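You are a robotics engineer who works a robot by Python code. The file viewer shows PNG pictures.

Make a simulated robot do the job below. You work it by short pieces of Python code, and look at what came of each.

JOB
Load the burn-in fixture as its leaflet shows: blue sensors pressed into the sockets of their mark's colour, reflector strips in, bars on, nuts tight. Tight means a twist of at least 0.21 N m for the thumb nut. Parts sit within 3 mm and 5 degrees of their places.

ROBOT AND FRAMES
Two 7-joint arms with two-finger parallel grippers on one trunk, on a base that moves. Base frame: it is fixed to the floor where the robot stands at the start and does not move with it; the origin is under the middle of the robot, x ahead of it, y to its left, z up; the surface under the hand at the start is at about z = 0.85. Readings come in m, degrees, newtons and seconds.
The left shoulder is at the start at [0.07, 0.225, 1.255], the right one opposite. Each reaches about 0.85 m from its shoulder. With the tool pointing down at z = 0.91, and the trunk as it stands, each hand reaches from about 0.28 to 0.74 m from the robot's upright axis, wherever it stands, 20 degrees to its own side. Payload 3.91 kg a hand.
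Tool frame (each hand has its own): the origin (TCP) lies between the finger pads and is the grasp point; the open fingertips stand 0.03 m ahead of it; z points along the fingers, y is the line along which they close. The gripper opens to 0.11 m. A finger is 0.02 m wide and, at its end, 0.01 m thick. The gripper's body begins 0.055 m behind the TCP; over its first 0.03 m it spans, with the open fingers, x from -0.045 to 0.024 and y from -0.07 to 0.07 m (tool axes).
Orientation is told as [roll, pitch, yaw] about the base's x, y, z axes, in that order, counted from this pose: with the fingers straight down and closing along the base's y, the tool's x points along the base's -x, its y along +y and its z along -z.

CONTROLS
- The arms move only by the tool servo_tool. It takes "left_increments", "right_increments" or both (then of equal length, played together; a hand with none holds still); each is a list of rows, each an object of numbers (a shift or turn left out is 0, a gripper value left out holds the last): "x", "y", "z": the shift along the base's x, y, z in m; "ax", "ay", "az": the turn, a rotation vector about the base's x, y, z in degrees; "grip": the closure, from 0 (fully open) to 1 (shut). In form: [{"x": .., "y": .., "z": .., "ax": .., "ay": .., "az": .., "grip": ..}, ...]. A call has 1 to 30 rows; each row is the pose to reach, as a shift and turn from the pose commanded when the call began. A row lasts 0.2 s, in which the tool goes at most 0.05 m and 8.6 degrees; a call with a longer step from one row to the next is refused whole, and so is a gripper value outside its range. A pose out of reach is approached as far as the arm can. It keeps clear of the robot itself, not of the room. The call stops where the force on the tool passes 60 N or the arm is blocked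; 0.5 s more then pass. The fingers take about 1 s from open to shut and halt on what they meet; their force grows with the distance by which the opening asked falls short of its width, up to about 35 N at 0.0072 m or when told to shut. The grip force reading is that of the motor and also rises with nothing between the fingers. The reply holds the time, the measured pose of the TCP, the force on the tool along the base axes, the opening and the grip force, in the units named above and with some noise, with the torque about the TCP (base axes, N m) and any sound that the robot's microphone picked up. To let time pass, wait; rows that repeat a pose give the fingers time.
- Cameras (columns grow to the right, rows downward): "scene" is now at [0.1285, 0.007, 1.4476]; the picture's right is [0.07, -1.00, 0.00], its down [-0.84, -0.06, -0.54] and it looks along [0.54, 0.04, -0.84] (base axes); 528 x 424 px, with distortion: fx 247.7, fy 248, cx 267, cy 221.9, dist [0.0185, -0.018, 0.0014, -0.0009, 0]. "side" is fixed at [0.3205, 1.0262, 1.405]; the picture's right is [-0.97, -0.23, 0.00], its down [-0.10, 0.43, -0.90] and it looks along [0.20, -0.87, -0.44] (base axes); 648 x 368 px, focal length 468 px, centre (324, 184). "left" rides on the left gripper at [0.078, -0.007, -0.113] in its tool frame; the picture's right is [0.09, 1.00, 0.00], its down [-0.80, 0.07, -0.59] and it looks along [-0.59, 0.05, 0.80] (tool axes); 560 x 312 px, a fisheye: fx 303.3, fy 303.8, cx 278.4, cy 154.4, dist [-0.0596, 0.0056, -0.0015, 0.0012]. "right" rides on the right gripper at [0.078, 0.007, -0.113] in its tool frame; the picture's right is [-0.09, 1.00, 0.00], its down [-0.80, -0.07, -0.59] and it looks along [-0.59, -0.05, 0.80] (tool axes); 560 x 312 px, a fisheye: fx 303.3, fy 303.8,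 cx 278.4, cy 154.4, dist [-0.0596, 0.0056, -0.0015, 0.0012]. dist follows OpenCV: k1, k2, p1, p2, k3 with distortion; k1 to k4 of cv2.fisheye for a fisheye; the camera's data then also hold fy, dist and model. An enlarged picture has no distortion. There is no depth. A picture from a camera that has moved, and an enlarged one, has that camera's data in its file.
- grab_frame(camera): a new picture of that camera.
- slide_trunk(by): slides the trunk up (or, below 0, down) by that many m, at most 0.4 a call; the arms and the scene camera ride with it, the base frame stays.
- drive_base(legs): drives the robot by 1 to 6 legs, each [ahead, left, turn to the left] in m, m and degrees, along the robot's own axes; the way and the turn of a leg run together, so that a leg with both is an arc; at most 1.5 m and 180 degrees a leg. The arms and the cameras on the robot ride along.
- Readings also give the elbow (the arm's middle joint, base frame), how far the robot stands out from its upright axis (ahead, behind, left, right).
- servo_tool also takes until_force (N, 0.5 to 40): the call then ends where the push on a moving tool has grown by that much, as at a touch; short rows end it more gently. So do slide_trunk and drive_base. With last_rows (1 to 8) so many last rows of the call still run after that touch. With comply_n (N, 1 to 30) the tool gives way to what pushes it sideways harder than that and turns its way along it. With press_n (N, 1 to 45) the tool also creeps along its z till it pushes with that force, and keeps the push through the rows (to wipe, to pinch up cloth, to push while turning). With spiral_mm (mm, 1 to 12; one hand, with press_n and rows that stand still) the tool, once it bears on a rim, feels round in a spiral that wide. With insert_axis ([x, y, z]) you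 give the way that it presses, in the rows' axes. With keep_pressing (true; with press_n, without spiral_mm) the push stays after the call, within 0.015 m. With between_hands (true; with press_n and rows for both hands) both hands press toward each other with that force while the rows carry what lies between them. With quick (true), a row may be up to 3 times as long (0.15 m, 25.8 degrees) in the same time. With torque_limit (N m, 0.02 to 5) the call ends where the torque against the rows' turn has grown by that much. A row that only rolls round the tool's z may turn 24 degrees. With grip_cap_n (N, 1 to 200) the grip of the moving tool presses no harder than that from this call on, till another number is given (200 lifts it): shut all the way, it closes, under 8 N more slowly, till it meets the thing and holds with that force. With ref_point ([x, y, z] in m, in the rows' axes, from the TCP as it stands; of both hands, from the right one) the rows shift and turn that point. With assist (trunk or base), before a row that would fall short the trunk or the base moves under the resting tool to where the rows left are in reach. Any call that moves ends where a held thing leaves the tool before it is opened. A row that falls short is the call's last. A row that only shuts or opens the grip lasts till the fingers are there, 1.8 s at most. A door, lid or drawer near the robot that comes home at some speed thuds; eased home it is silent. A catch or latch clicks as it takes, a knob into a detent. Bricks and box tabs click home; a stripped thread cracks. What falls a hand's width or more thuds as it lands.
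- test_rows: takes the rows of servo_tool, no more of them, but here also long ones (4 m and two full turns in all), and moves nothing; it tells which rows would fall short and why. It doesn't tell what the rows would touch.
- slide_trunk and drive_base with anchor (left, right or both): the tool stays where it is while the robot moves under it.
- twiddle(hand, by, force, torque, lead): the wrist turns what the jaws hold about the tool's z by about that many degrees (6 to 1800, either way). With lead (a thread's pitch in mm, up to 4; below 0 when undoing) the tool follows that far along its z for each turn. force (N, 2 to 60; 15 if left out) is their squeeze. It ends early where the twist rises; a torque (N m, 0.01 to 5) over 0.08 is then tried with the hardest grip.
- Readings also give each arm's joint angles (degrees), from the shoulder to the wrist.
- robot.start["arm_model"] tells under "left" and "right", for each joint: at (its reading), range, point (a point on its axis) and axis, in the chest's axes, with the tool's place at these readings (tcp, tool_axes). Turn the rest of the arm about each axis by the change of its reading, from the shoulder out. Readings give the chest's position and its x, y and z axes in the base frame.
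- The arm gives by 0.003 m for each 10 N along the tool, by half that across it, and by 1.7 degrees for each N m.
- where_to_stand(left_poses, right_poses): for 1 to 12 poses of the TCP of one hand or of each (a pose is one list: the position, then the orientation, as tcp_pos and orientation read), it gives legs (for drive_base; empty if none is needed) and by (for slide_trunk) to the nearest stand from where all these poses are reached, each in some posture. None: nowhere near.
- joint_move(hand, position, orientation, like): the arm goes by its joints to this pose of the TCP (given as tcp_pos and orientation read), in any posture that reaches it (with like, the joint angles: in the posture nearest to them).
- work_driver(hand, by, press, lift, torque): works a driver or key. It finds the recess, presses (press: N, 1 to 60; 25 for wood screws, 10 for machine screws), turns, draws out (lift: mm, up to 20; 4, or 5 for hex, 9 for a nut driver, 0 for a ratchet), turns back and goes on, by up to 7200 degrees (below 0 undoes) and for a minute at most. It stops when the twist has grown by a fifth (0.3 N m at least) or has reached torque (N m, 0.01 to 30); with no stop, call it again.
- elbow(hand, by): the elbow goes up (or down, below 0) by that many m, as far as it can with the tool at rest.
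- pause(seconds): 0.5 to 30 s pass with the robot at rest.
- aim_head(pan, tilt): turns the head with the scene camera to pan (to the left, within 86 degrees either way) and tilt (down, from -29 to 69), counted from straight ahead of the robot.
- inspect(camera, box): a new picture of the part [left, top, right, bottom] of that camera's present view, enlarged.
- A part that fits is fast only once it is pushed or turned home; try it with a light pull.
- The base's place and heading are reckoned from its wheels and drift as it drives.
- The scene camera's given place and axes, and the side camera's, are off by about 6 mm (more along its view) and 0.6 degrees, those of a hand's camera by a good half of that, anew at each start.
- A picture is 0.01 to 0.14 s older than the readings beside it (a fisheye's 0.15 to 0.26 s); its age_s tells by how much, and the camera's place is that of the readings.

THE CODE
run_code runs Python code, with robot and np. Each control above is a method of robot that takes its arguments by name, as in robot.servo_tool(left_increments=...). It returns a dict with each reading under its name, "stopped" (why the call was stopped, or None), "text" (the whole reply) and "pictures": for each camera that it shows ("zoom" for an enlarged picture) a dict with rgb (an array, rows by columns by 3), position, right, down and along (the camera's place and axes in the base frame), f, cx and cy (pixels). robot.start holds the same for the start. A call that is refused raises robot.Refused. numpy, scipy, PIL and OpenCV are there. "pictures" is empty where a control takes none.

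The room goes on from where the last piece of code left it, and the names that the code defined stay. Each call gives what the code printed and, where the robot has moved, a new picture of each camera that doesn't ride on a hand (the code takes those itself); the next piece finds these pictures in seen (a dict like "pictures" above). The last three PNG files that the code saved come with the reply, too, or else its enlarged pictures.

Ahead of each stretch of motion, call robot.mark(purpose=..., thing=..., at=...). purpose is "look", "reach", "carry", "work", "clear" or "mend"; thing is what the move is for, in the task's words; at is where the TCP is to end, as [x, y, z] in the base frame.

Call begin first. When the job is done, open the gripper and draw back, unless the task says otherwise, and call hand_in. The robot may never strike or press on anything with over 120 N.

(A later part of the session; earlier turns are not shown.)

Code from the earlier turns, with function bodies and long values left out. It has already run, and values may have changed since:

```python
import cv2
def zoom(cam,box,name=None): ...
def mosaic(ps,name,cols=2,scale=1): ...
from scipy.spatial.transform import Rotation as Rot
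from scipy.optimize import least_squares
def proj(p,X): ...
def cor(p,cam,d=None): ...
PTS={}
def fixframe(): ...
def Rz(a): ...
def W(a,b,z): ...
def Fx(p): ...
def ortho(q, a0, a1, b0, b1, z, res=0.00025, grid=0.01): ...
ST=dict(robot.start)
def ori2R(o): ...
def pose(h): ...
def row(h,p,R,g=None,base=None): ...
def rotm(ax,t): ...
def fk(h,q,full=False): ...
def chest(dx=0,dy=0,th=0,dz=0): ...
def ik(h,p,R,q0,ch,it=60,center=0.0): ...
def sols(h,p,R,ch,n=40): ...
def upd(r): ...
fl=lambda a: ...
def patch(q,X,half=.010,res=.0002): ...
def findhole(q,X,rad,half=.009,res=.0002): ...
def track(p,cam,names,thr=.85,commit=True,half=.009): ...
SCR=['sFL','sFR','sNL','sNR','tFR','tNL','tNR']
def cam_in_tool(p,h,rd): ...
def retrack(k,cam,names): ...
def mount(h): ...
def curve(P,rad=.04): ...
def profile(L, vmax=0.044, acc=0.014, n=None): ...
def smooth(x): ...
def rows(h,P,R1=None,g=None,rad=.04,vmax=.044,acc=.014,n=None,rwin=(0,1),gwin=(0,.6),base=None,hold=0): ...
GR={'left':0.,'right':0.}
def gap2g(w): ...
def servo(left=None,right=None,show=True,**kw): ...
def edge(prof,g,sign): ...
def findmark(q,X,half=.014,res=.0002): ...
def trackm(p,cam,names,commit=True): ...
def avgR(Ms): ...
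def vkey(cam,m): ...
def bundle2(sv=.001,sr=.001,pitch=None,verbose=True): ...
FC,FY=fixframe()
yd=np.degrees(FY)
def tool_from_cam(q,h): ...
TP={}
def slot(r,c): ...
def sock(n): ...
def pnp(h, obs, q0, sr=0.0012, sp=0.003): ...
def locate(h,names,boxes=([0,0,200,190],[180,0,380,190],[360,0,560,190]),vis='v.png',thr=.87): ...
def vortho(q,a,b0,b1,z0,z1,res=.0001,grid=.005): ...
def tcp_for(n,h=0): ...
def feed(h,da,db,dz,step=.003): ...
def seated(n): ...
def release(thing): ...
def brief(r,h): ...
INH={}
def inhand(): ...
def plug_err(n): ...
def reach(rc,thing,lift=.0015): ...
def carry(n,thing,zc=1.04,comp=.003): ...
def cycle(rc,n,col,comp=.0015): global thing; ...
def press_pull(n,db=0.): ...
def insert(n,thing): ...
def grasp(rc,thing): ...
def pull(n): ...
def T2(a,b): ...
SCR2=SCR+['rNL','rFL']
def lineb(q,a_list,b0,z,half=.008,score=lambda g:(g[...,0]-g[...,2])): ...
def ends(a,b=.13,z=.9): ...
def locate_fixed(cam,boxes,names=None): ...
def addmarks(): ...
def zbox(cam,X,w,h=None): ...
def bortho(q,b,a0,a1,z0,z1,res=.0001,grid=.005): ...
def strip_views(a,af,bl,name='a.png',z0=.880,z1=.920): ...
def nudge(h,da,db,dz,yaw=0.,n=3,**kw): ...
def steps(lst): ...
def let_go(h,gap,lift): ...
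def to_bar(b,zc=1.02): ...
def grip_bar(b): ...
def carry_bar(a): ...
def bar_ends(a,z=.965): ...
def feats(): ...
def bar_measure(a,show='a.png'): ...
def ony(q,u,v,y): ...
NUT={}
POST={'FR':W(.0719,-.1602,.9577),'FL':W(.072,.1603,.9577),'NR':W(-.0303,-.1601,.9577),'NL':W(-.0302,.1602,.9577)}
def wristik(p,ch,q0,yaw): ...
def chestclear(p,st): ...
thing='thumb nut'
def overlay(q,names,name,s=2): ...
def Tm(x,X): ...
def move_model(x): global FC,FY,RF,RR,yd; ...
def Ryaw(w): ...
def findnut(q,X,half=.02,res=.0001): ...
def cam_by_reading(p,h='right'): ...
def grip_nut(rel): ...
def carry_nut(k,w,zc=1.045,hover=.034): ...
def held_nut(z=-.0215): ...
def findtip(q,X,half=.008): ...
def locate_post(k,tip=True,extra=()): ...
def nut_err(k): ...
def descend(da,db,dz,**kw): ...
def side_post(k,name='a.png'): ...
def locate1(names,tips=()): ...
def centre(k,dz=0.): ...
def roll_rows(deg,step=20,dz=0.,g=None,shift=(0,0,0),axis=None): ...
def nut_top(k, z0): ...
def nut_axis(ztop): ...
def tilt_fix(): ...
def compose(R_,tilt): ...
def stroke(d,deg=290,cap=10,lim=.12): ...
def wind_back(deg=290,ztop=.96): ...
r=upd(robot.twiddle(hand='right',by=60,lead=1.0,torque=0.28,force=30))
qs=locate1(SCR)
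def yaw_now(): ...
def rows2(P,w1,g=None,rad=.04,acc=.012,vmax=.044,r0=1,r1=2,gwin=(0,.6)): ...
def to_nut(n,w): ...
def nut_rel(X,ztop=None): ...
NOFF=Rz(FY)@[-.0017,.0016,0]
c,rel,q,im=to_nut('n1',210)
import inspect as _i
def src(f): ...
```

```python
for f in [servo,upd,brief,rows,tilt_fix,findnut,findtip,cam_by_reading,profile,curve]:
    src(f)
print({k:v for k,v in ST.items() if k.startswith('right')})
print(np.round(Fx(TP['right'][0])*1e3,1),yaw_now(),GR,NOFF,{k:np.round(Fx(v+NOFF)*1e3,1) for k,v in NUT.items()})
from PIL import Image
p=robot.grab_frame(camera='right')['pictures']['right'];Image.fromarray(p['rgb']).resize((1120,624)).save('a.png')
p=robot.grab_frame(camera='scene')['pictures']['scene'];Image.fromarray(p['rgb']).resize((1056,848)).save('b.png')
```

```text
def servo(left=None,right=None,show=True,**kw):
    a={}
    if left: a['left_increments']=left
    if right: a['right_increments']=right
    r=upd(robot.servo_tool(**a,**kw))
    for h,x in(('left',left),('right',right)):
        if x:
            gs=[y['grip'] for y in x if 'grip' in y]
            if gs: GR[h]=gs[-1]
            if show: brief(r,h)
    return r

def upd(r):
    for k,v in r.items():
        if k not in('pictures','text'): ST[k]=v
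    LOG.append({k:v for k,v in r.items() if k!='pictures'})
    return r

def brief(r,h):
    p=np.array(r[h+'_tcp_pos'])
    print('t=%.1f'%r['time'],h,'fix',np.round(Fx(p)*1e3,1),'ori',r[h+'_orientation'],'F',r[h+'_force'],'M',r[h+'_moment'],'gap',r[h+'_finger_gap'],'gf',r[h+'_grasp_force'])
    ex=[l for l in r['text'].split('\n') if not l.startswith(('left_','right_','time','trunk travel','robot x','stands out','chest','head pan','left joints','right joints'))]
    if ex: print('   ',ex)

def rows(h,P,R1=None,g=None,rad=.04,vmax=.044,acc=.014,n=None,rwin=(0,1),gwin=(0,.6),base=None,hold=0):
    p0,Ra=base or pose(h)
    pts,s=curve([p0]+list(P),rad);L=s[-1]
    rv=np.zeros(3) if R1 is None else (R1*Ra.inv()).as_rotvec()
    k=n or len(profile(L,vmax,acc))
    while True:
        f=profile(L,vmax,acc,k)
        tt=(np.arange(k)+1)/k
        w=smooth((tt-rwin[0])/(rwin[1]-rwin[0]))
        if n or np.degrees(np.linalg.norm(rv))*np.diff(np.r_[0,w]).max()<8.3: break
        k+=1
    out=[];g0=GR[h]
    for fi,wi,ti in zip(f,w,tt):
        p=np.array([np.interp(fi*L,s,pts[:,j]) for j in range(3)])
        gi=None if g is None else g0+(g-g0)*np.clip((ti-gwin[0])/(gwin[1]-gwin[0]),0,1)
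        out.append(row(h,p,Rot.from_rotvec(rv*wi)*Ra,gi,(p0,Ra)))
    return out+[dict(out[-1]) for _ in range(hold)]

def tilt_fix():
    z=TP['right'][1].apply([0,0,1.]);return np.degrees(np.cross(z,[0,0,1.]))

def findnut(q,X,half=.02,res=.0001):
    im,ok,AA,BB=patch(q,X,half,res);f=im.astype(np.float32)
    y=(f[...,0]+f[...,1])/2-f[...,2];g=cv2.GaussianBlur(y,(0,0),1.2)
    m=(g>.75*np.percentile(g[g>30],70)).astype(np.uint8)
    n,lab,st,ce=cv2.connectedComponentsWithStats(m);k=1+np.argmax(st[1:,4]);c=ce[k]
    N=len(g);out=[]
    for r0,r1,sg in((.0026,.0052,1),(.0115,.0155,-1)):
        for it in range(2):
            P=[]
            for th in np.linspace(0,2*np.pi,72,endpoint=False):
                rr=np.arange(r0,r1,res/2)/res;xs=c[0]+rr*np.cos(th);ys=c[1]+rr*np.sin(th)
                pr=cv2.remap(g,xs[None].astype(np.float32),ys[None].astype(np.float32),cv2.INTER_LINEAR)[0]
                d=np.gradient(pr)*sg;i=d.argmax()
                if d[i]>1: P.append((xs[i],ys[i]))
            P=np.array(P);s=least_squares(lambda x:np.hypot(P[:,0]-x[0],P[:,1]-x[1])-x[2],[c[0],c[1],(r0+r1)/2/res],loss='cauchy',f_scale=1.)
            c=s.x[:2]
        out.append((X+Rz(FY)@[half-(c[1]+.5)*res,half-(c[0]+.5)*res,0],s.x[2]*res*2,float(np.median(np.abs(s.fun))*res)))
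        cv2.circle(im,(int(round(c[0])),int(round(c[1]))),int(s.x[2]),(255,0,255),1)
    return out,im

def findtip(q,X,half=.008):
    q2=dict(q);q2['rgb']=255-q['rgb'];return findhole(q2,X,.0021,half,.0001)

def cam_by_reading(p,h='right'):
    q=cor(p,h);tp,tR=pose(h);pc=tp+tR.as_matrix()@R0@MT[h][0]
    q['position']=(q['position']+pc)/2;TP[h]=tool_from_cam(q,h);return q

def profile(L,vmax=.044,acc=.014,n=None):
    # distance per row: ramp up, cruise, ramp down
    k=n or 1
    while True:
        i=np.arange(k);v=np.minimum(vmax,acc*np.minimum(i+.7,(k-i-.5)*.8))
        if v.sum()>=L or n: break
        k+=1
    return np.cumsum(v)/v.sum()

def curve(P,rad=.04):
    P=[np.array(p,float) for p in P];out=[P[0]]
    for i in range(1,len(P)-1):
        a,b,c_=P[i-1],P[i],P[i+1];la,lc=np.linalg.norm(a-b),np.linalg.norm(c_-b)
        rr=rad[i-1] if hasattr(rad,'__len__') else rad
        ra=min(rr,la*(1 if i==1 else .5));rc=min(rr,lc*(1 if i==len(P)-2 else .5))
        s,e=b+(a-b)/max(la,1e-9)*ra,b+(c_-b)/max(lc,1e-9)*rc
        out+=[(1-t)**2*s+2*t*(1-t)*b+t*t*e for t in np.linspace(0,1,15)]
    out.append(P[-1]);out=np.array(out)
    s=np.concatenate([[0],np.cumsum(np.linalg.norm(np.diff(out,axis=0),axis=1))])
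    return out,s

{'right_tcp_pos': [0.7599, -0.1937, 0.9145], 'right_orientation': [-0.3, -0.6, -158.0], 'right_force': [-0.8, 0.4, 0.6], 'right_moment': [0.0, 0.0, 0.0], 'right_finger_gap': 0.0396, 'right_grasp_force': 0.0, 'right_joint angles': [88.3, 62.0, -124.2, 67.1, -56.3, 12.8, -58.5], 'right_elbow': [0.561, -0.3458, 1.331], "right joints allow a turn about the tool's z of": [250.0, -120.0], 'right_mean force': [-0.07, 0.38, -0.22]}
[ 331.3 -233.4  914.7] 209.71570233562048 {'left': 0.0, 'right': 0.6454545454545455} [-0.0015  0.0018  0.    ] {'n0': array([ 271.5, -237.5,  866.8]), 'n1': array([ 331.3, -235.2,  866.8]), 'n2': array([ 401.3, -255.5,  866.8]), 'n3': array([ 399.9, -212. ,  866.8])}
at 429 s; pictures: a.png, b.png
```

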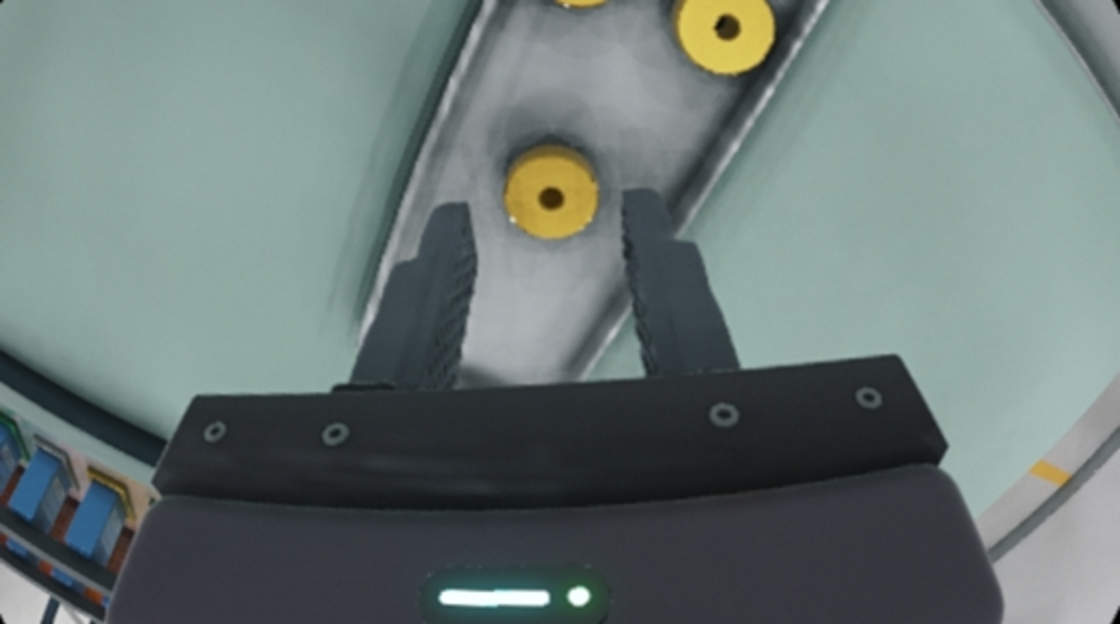

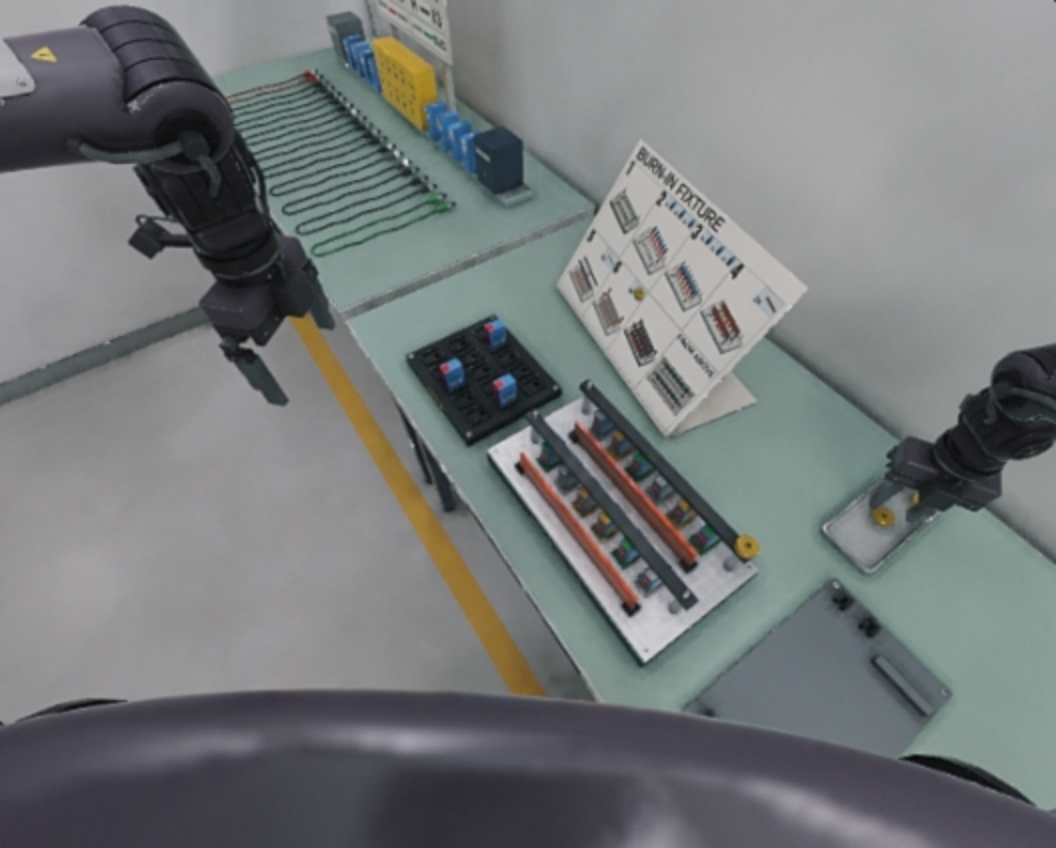

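```python
t=c.copy();t[2]=.8892
r=servo(right=rows('right',[t+[0,0,.014],t],Ryaw(210),base=TP['right'],rad=.01,acc=.007))
c2,rel,q,im=nut_rel(c,.8672)
Image.fromarray(im).resize((600,600)).save('a.png')
p=robot.grab_frame(camera='right')['pictures']['right'];Image.fromarray(p['rgb']).resize((1120,624)).save('b.png')
```

```text
t=430.3 right fix [ 331.5 -235.3  890.8] ori [-0.1, 0.0, -157.5] F [0.5, -0.2, -1.4] M [-0.01, 0.01, -0.01] gap 0.0396 gf 0.1
nut in tool (ahead,left,up) [  0.05   1.11 -23.7 ] dia 7.89 27.91 hole-rim [-0.2   0.03  0.  ] at [ 332.5 -236.   867.2]
at 430 s; pictures: scene, side, a.png, b.png
```

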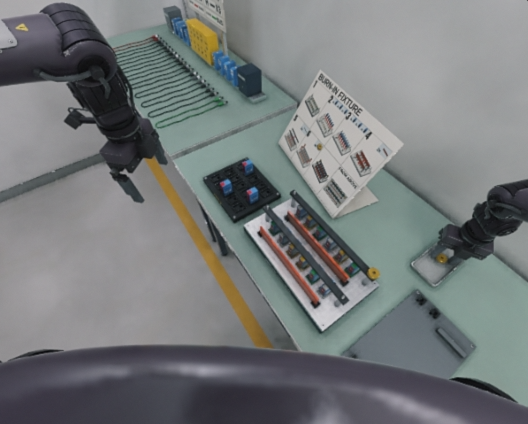

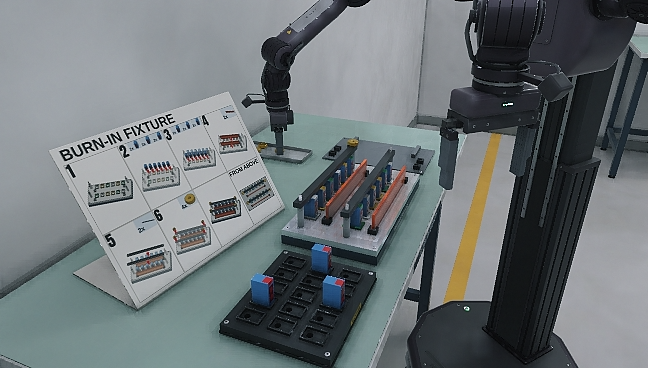

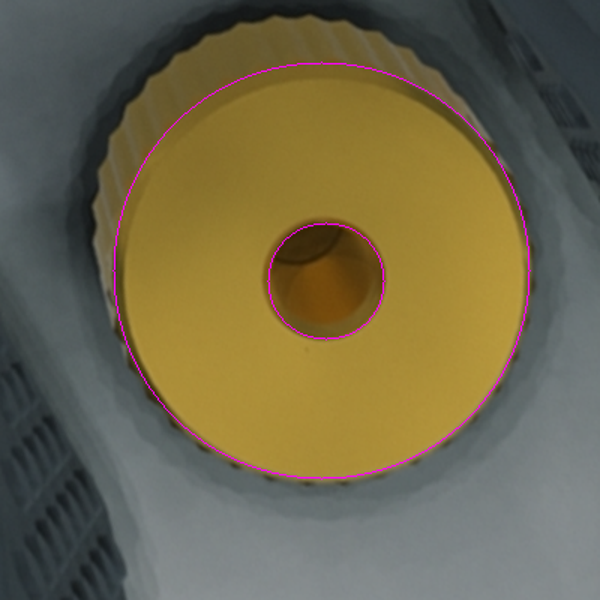

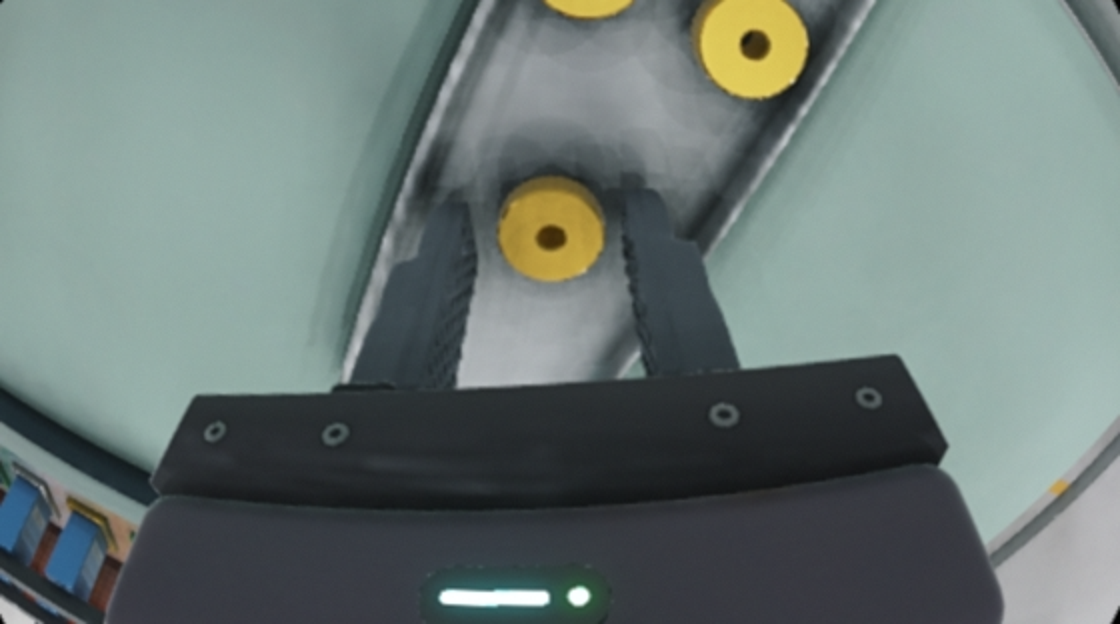

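```python
R_=steps([(.8,-.5,-1.8)]*2);R_[1]['grip']=1.0
r=servo(right=R_,grip_cap_n=15)
im=held_nut(-(ST['right_tcp_pos'][2]-.8672))
Image.fromarray(im).resize((600,600)).save('a.png')
for k,w in(('FL',350),('FL',360)):
    t=POST[k]-Ryaw(w).apply(INH['nut'])+[0,0,.015];tt=t+[0,0,.034];p0=TP['right'][0]
    R_=rows2([np.r_[p0[:2],1.035],np.r_[tt[:2],1.05],tt],w,rad=[.08,.03])
    print(k,w,len(R_),robot.test_rows(right_increments=R_))
```

```text
t=431.6 right fix [ 331.7 -234.1  887.7] ori [0.1, 0.0, -157.5] F [0.4, -0.5, 1.0] M [0.0, 0.03, 0.01] gap 0.0274 gf 11.9
held nut top [  0.61   0.06 -20.5 ] by rim [ -0.1    0.19 -20.5 ] dia 7.87 27.71
FL 350 22 {'stopped': None, 'text': 'every row is in reach', 'every row is in reach': '', 'pictures': {}}
FL 360 23 {'stopped': None, 'text': 'every row is in reach', 'every row is in reach': '', 'pictures': {}}
at 432 s; pictures: scene, side, a.png
```

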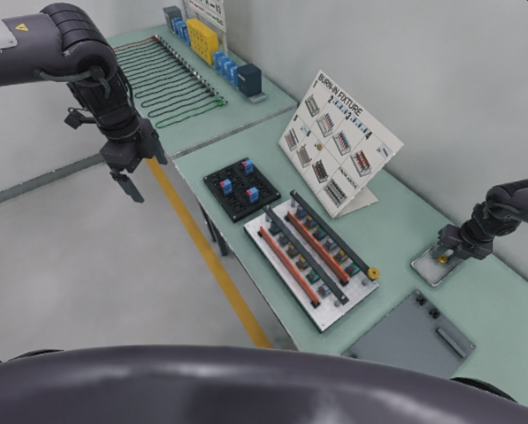

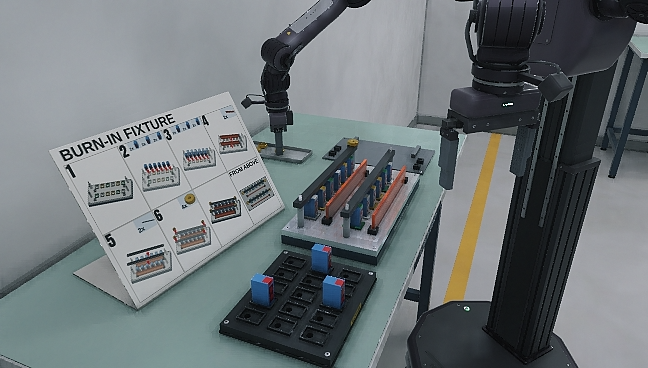

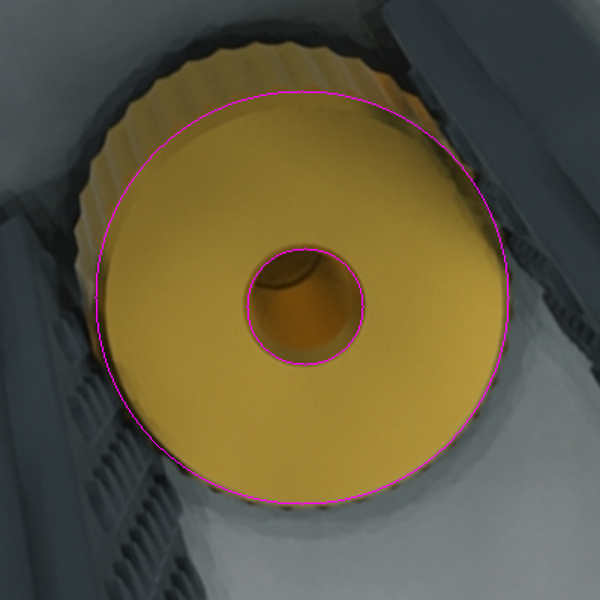

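```python
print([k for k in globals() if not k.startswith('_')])
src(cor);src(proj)
ps=robot.grab_frame(camera='scene')['pictures']['scene'];pd_=robot.grab_frame(camera='side')['pictures']['side']
print({k:v for k,v in ps.items() if k!='rgb'})
```

```text
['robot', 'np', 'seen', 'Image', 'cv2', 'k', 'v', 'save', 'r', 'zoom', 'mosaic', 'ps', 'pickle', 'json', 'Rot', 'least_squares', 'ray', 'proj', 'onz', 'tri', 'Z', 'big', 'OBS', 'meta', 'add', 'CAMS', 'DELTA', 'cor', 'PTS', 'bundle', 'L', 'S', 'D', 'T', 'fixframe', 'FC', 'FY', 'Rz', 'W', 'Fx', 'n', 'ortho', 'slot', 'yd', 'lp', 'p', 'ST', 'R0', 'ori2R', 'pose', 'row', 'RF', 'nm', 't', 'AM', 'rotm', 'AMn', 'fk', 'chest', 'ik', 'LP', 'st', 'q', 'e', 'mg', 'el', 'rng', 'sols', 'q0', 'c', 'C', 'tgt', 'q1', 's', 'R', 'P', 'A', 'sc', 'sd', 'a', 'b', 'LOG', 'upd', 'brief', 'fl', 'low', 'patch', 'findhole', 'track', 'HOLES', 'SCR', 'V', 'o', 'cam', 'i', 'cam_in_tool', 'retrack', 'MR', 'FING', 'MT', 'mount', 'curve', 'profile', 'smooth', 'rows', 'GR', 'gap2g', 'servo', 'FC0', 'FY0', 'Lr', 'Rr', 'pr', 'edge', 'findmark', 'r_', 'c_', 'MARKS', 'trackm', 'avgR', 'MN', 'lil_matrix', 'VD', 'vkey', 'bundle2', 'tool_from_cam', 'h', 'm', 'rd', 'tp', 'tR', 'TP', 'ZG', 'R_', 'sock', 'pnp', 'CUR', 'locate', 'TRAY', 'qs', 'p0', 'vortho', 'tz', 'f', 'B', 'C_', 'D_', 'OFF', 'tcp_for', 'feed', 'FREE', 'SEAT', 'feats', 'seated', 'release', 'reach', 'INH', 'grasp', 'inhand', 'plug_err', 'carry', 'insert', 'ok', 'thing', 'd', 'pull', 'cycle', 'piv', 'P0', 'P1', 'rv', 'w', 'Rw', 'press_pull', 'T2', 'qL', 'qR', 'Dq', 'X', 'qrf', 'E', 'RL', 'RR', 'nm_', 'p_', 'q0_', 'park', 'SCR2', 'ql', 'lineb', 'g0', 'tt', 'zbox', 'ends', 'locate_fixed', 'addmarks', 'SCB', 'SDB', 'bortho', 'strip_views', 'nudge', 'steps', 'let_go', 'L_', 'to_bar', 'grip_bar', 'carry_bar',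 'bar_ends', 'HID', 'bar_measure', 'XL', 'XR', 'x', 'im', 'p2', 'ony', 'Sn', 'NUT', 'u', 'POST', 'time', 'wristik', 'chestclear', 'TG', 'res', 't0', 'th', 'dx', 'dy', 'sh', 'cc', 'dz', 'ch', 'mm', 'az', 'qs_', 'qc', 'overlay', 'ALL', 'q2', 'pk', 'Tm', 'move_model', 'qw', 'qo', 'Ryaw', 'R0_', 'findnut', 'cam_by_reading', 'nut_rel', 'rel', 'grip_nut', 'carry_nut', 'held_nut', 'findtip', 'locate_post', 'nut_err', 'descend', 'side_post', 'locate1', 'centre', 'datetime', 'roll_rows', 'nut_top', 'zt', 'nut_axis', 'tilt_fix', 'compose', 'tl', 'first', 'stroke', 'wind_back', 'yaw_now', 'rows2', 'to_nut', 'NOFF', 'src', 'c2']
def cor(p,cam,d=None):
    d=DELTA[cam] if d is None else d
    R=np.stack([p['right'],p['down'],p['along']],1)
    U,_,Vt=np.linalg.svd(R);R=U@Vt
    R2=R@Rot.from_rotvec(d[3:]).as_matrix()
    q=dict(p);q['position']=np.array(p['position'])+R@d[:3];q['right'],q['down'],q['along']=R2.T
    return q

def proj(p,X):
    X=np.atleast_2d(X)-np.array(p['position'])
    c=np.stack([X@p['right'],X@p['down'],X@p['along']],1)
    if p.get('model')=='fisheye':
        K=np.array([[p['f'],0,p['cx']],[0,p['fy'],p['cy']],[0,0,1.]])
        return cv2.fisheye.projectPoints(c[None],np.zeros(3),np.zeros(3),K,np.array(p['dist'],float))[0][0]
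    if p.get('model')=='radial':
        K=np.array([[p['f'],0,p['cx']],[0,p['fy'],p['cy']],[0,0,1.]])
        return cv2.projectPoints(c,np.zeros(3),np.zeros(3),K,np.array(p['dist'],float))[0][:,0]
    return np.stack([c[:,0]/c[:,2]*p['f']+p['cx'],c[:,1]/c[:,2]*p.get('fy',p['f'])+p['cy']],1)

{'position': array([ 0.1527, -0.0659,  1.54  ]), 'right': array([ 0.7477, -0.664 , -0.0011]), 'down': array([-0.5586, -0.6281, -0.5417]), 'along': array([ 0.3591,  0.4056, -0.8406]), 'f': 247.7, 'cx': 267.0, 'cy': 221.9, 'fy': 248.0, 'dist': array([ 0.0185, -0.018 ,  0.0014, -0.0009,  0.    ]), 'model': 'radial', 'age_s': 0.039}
at 432 s; pictures: none, as the robot has not moved
```

```python
qa=cor(ps,'scene');qb=cor(pd_,'side')
for nm_,u1,u2 in(('TL',(320,70),(50,152)),('TR',(403,144),(229,93)),('BR',(334,217),(283,207)),('BL',(278,143),(135,307))):
    s_=least_squares(lambda X:np.r_[proj(qa,X)[0]-u1,proj(qb,X)[0]-u2],W(.2,.2,.9))
    print(nm_,np.round(Fx(s_.x)*1e3),np.round(s_.fun,1))
print(np.round(Fx(np.array(ST['left_tcp_pos']))*1e3), ST['left_elbow'], ST['chest position'])
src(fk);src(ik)
```

```text
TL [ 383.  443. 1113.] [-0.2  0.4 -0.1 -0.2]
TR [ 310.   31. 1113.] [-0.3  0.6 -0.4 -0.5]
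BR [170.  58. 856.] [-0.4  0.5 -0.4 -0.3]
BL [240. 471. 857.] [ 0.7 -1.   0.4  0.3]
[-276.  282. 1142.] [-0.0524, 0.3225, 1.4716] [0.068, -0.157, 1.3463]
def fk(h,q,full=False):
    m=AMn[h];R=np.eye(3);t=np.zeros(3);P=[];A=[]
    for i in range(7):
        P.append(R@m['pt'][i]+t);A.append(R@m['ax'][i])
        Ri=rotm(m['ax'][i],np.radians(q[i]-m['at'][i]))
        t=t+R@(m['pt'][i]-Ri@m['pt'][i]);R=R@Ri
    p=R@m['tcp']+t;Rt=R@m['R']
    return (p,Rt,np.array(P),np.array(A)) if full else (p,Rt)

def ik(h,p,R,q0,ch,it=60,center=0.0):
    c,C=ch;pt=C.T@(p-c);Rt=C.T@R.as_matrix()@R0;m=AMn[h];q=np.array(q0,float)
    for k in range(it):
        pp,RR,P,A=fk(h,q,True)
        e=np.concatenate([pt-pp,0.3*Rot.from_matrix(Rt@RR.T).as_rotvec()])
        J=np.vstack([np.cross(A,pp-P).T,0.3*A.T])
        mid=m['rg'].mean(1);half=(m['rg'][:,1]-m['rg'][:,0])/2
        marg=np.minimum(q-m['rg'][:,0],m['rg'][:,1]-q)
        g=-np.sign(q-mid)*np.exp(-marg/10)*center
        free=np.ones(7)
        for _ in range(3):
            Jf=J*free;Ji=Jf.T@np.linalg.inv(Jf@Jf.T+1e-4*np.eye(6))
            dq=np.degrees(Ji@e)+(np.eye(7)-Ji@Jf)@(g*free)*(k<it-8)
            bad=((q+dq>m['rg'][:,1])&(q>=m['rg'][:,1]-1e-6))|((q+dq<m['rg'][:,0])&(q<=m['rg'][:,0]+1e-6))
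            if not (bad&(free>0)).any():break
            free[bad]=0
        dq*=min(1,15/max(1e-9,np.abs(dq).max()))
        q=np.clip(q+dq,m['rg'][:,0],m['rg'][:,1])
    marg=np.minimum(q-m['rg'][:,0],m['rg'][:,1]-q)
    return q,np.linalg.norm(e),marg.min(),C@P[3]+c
at 432 s; pictures: none, as the robot has not moved
```

```python
INH['nut']=np.array([.0005,.0001,-.0205])
def carry2(k,w,via=None,hover=.034):
    t=POST[k]-Ryaw(w).apply(INH['nut'])+[0,0,.0145];tt=t+[0,0,hover];p0=TP['right'][0]
    P=[np.r_[p0[:2],1.03]]+([via] if via is not None else [])+[np.r_[tt[:2],1.045],tt]
    R_=rows2(P,w,rad=[.09]+([.12] if via is not None else [])+[.035])
    tx=robot.test_rows(right_increments=R_)['text'];print(len(R_),tx);assert tx=='every row is in reach'
    robot.mark(purpose='carry',thing=thing,at=fl(t))
    r=servo(right=R_);print(r['right_joint angles']);return r
r=carry2('FL',352,via=W(.16,-.06,1.045))
qs,f=locate_post('FL')
print('err',np.round(nut_err('FL')*1e3,2))
im=held_nut(-.0205);print('err',np.round(nut_err('FL')*1e3,2))
p=robot.grab_frame(camera='right')['pictures']['right'];Image.fromarray(p['rgb']).resize((1120,624)).save('b.png')
Image.fromarray(qs[0]['rgb']).save('a.png')
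```

```text
22 every row is in reach
t=437.0 right fix [  69.7  159.5 1027.5] ori [-0.1, 0.0, -15.7] F [0.0, -0.4, -0.3] M [-0.03, 0.0, -0.02] gap 0.0273 gf 14.1
[98.2, -1.3, -129.2, 48.2, -63.9, 31.6, -155.7]
locate right n 2 bad [] sd [0.42 0.55 1.3 ] tool [  68.48  159.67 1026.37] [-0.1   0.26 -8.06] minus reading [-1.2  0.2 -1.1]
tip seen at [ 72.07 160.44 957.7 ] ncc 0.54 model [ 72.  160.3 957.7]
err [  3.18   0.64 -33.67]
held nut top [  0.63   0.05 -20.5 ] by rim [ -0.09   0.16 -20.5 ] dia 7.8 27.51
err [  2.9    1.32 -33.6 ]
at 437 s; pictures: scene, side, b.png, a.png
```

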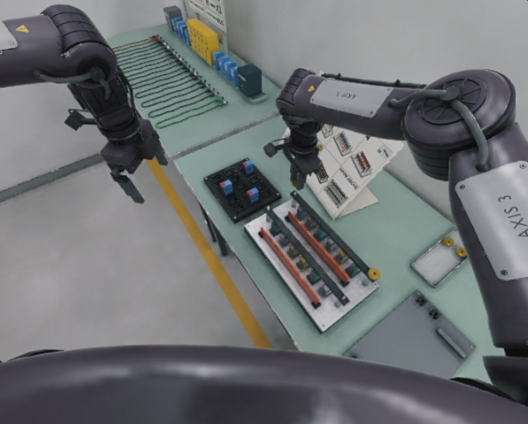

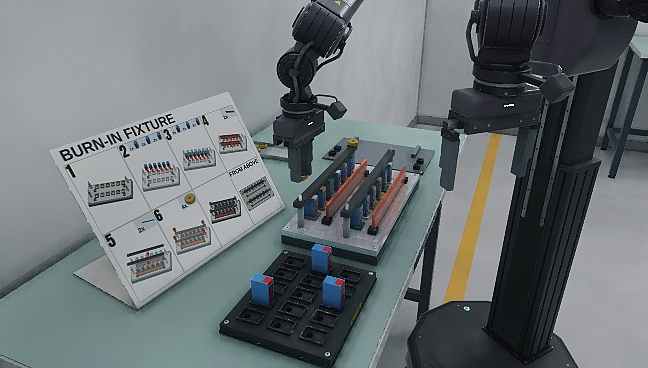

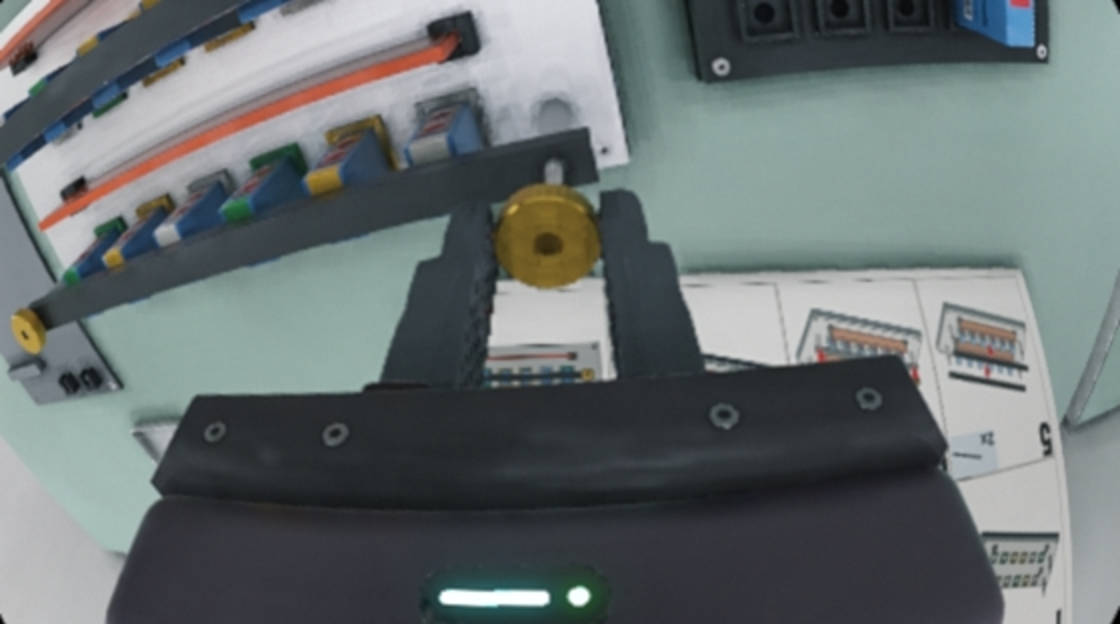

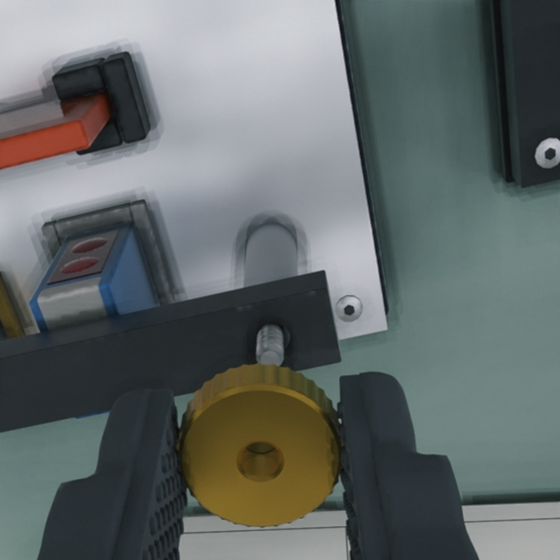

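```python
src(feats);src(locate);print(SCR,SCR2,{n:np.round(Fx(PTS[n])*1e3,1) for n in list(SCR)+list(SCR2)})
qs=locate1(list(SCR)+list(SCR2))
print('err',np.round(nut_err('FL')*1e3,2))
q=qs[0];im=q['rgb'].copy()
for X_ in [POST['FL'],POST['FL']-[0,0,.0122]]:
    u=proj(q,X_)[0];cv2.drawMarker(im,(int(round(u[0])),int(round(u[1]))),(255,0,255),cv2.MARKER_CROSS,10,1)
Image.fromarray(im[280:420,200:380]).resize((900,700),Image.BICUBIC).save('a.png')
q=zbox('side',POST['FL']+[0,0,.03],50);a_,b_,_=Fx(POST['FL'])
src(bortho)
o=bortho(q,b_,a_-.03,a_+.03,.935,1.02,.00012,.005);print(type(o))
(o if hasattr(o,'save') else Image.fromarray(o)).save('b.png')
```

```text
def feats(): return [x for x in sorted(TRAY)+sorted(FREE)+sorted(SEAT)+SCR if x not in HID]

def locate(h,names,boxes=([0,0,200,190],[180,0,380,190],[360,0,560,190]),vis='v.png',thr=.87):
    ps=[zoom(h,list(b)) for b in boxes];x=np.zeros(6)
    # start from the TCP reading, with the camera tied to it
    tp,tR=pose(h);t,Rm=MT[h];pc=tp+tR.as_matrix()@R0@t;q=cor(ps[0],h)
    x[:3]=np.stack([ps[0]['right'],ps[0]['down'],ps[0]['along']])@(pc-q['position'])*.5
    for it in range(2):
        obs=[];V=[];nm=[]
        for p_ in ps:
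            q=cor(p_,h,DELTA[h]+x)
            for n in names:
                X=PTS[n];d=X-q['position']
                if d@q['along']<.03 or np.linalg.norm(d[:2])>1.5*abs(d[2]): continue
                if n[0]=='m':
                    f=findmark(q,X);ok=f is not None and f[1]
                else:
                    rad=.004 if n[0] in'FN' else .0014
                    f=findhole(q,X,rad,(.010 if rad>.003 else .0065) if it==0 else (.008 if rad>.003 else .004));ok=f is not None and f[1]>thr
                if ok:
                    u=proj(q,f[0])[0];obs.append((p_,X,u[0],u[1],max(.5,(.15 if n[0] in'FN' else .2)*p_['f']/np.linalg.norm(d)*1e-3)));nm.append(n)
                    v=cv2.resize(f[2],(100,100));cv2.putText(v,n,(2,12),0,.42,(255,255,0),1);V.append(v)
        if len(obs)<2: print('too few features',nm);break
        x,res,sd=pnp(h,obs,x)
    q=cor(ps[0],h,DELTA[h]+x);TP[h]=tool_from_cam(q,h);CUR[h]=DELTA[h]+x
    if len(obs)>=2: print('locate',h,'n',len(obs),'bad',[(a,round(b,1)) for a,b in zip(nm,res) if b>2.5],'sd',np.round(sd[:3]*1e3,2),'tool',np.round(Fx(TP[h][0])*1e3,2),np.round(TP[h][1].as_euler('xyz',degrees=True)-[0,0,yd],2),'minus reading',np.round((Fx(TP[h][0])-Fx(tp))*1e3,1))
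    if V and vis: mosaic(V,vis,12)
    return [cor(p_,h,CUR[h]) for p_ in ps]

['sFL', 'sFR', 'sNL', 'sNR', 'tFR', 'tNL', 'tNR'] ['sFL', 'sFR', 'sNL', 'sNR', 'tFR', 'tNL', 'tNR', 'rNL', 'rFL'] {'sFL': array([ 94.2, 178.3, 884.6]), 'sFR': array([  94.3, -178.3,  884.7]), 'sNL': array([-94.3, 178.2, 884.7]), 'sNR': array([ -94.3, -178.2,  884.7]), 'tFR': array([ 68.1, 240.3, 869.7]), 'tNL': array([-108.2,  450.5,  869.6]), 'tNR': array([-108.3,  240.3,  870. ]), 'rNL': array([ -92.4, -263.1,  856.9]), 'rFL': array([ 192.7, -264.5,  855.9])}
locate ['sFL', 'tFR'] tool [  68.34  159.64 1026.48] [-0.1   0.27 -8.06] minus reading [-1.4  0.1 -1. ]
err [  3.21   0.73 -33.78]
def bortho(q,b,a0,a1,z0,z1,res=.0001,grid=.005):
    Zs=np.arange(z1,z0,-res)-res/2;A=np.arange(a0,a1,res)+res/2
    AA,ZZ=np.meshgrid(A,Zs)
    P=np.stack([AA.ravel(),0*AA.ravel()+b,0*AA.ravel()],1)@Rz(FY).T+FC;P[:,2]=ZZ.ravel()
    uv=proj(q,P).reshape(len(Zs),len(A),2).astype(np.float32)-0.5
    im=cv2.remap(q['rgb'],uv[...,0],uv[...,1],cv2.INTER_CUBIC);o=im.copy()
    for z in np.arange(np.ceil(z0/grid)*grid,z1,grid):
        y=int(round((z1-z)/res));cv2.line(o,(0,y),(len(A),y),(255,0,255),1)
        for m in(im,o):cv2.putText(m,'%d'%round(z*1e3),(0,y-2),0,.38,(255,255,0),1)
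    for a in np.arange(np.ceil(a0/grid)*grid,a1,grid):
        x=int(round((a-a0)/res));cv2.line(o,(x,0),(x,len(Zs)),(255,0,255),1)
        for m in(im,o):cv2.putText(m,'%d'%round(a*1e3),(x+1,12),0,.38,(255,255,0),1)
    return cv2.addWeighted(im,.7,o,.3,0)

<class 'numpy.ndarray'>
at 437 s; pictures: a.png, b.png
```

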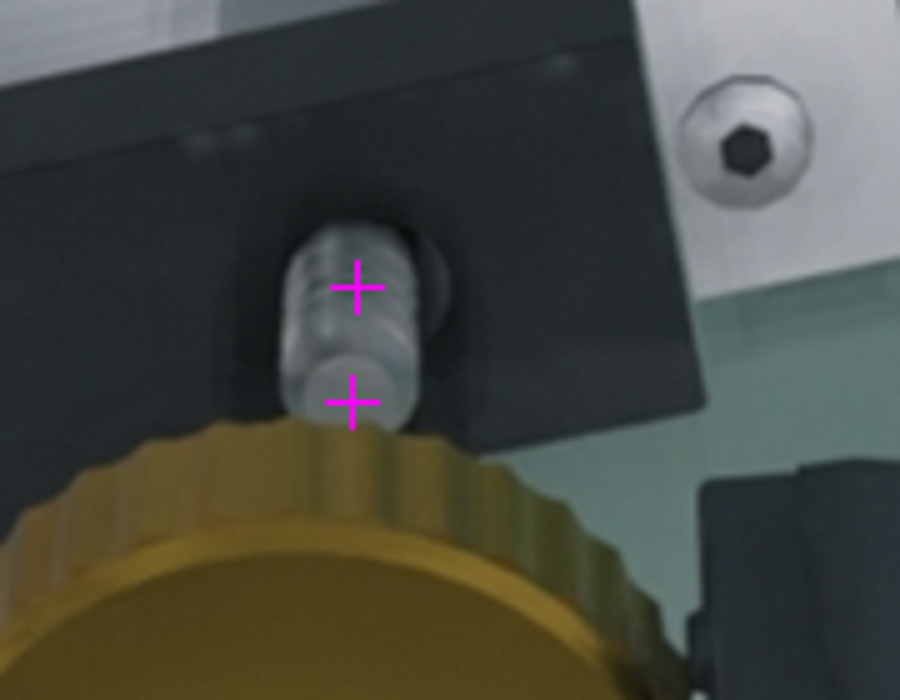

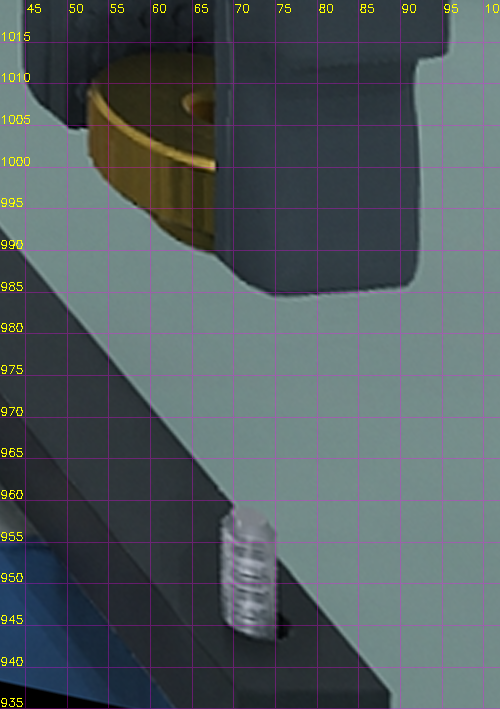

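```python
INH['nut']=np.array([.00055,.0001,-.0205])
e=nut_err('FL')
r=descend(e[0],e[1],-.0288)
qs=locate1(SCR);e=nut_err('FL');print('err',np.round(e*1e3,2))
Image.fromarray(side_post('FL')).save('a.png');Image.fromarray(qs[0]['rgb']).save('b.png')
```

```text
t=438.4 right fix [ 72.8 159.8 998.3] ori [-0.1, 0.0, -15.7] F [0.7, -0.8, -0.5] M [0.04, 0.0, 0.02] gap 0.0273 gf 14.0
locate ['sFL', 'tFR'] tool [ 72.39 158.49 998.4 ] [-0.18  0.17 -8.11] minus reading [-0.4 -1.3  0.1]
err [-0.83  1.88 -5.7 ]
at 438 s; pictures: scene, side, a.png, b.png
```

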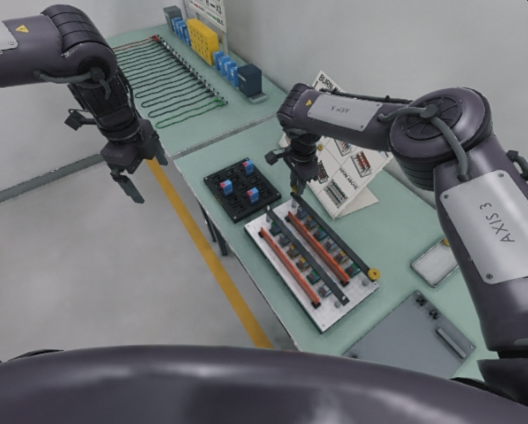

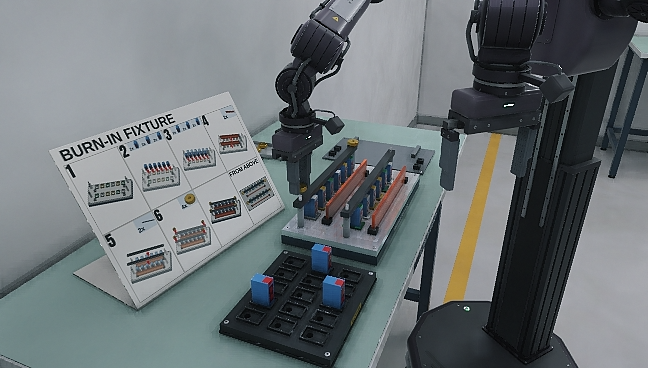

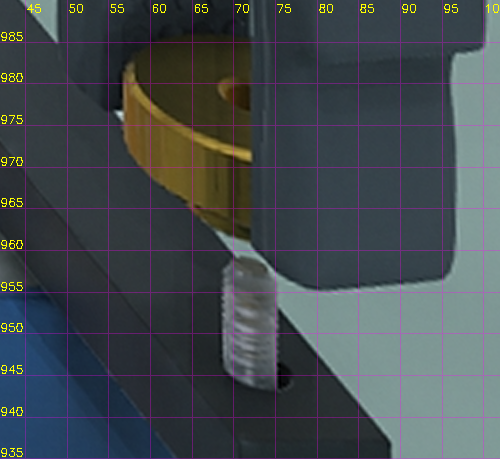

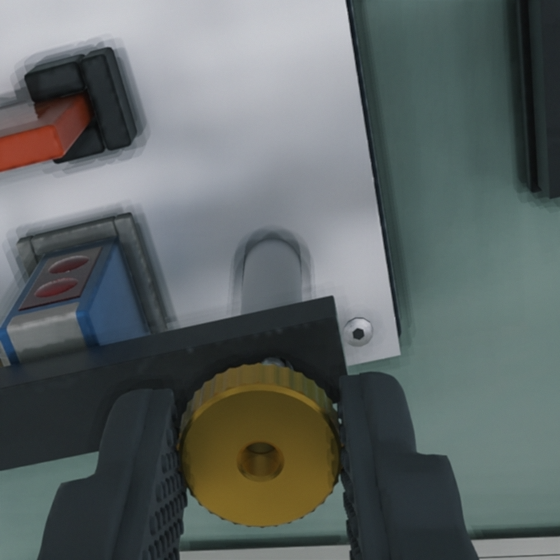

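```python
da,db=e[0]*1e3,e[1]*1e3
r=servo(right=steps([(da,db,-1.0),(da,db,-2.2)]+[(da,db,-z) for z in np.arange(3.6,16.5,1.4)]),until_force=4)
print(r['stopped'])
qs=locate1(SCR);e=nut_err('FL');print('err',np.round(e*1e3,2))
Image.fromarray(side_post('FL')).save('a.png');Image.fromarray(qs[0]['rgb']).save('b.png')
```

```text
t=441.1 right fix [ 72.2 161.3 985.2] ori [-0.2, 0.0, -15.7] F [-0.1, -3.1, -0.1] M [-0.04, 0.03, 0.02] gap 0.0273 gf 13.6
    ["stopped in row 11 (right hand): the force on the tool changed by as much as was asked; the commanded pose now lies on the row's line, as far along as the tool got"]
stopped in row 11 (right hand): the force on the tool changed by as much as was asked; the commanded pose now lies on the row's line, as far along as the tool got
locate ['sFL', 'tFR'] tool [ 71.23 160.66 985.6 ] [-0.34  0.2  -8.09] minus reading [-1.  -0.6  0.4]
err [ 0.37 -0.2   7.1 ]
at 441 s; pictures: scene, side, a.png, b.png
```

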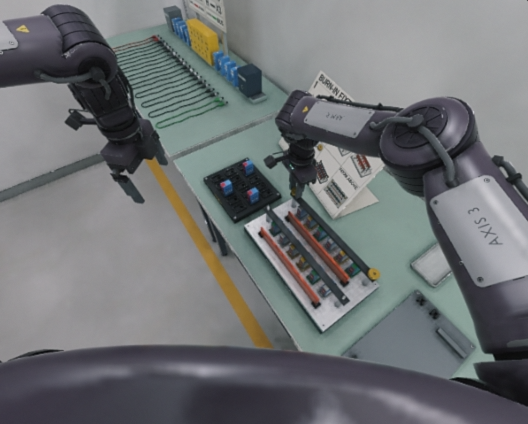

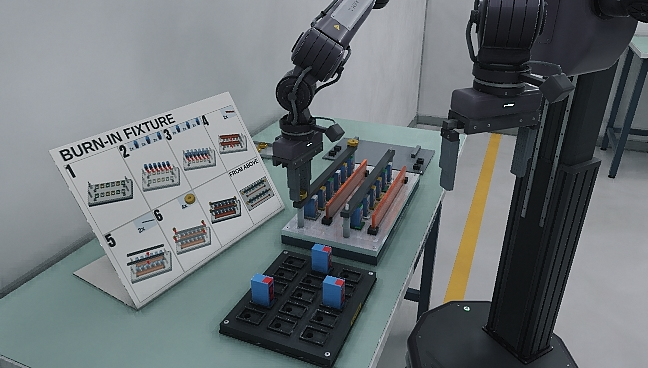

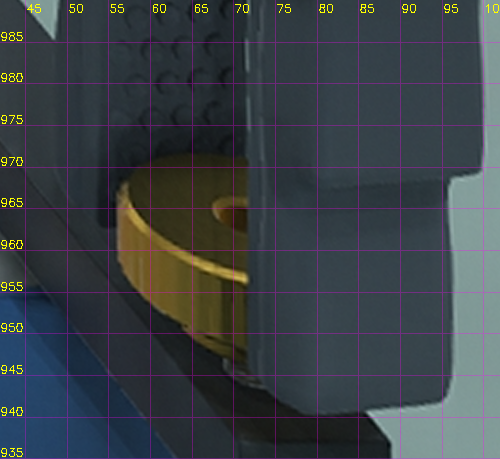

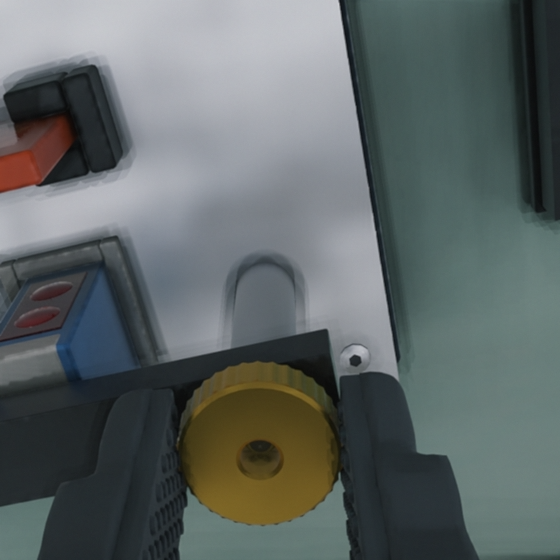

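```python
print(ST["right joints allow a turn about the tool's z of"],ST['right_joint angles'])
F=np.array(ST['right_force']);sh_=np.r_[F[:2]*.00012,-.001]
R_=roll_rows(-300,dz=-300/360*.001,g=1.0,shift=sh_)
rp=fl(TP['right'][1].apply([.0005,0,0]))
tx=robot.test_rows(right_increments=R_)['text'];print(tx);assert tx=='every row is in reach'
robot.mark(purpose='work',thing=thing,at=fl(POST['FL']+[0,0,.023]))
r=servo(right=R_,grip_cap_n=10,torque_limit=.12,ref_point=rp);print(r['right_joint angles'],r['stopped'])
qs=locate1(SCR);d,im=nut_axis(.9635)
Image.fromarray(side_post('FL')).save('a.png');Image.fromarray(qs[0]['rgb']).save('b.png')
```

```text
[360.0, -30.0] [92.6, -4.1, -132.3, 41.8, -60.6, 32.3, -156.2]
every row is in reach
t=444.9 right fix [ 69.8 160.  983.6] ori [-0.4, 0.5, 44.3] F [-4.0, -6.0, 0.0] M [-0.14, 0.15, 0.02] gap 0.0268 gf 8.9
[84.8, -5.0, -112.1, 28.4, -75.2, 16.3, 126.5] None
no features
locate [] tool [ 70.03 159.05 984.29] [-0.37  0.72 52.  ] minus reading [ 0.2 -1.   0.7]
nut from tool (a,b) [1.37 1.45] dia 26.79
at 445 s; pictures: scene, side, a.png, b.png
```

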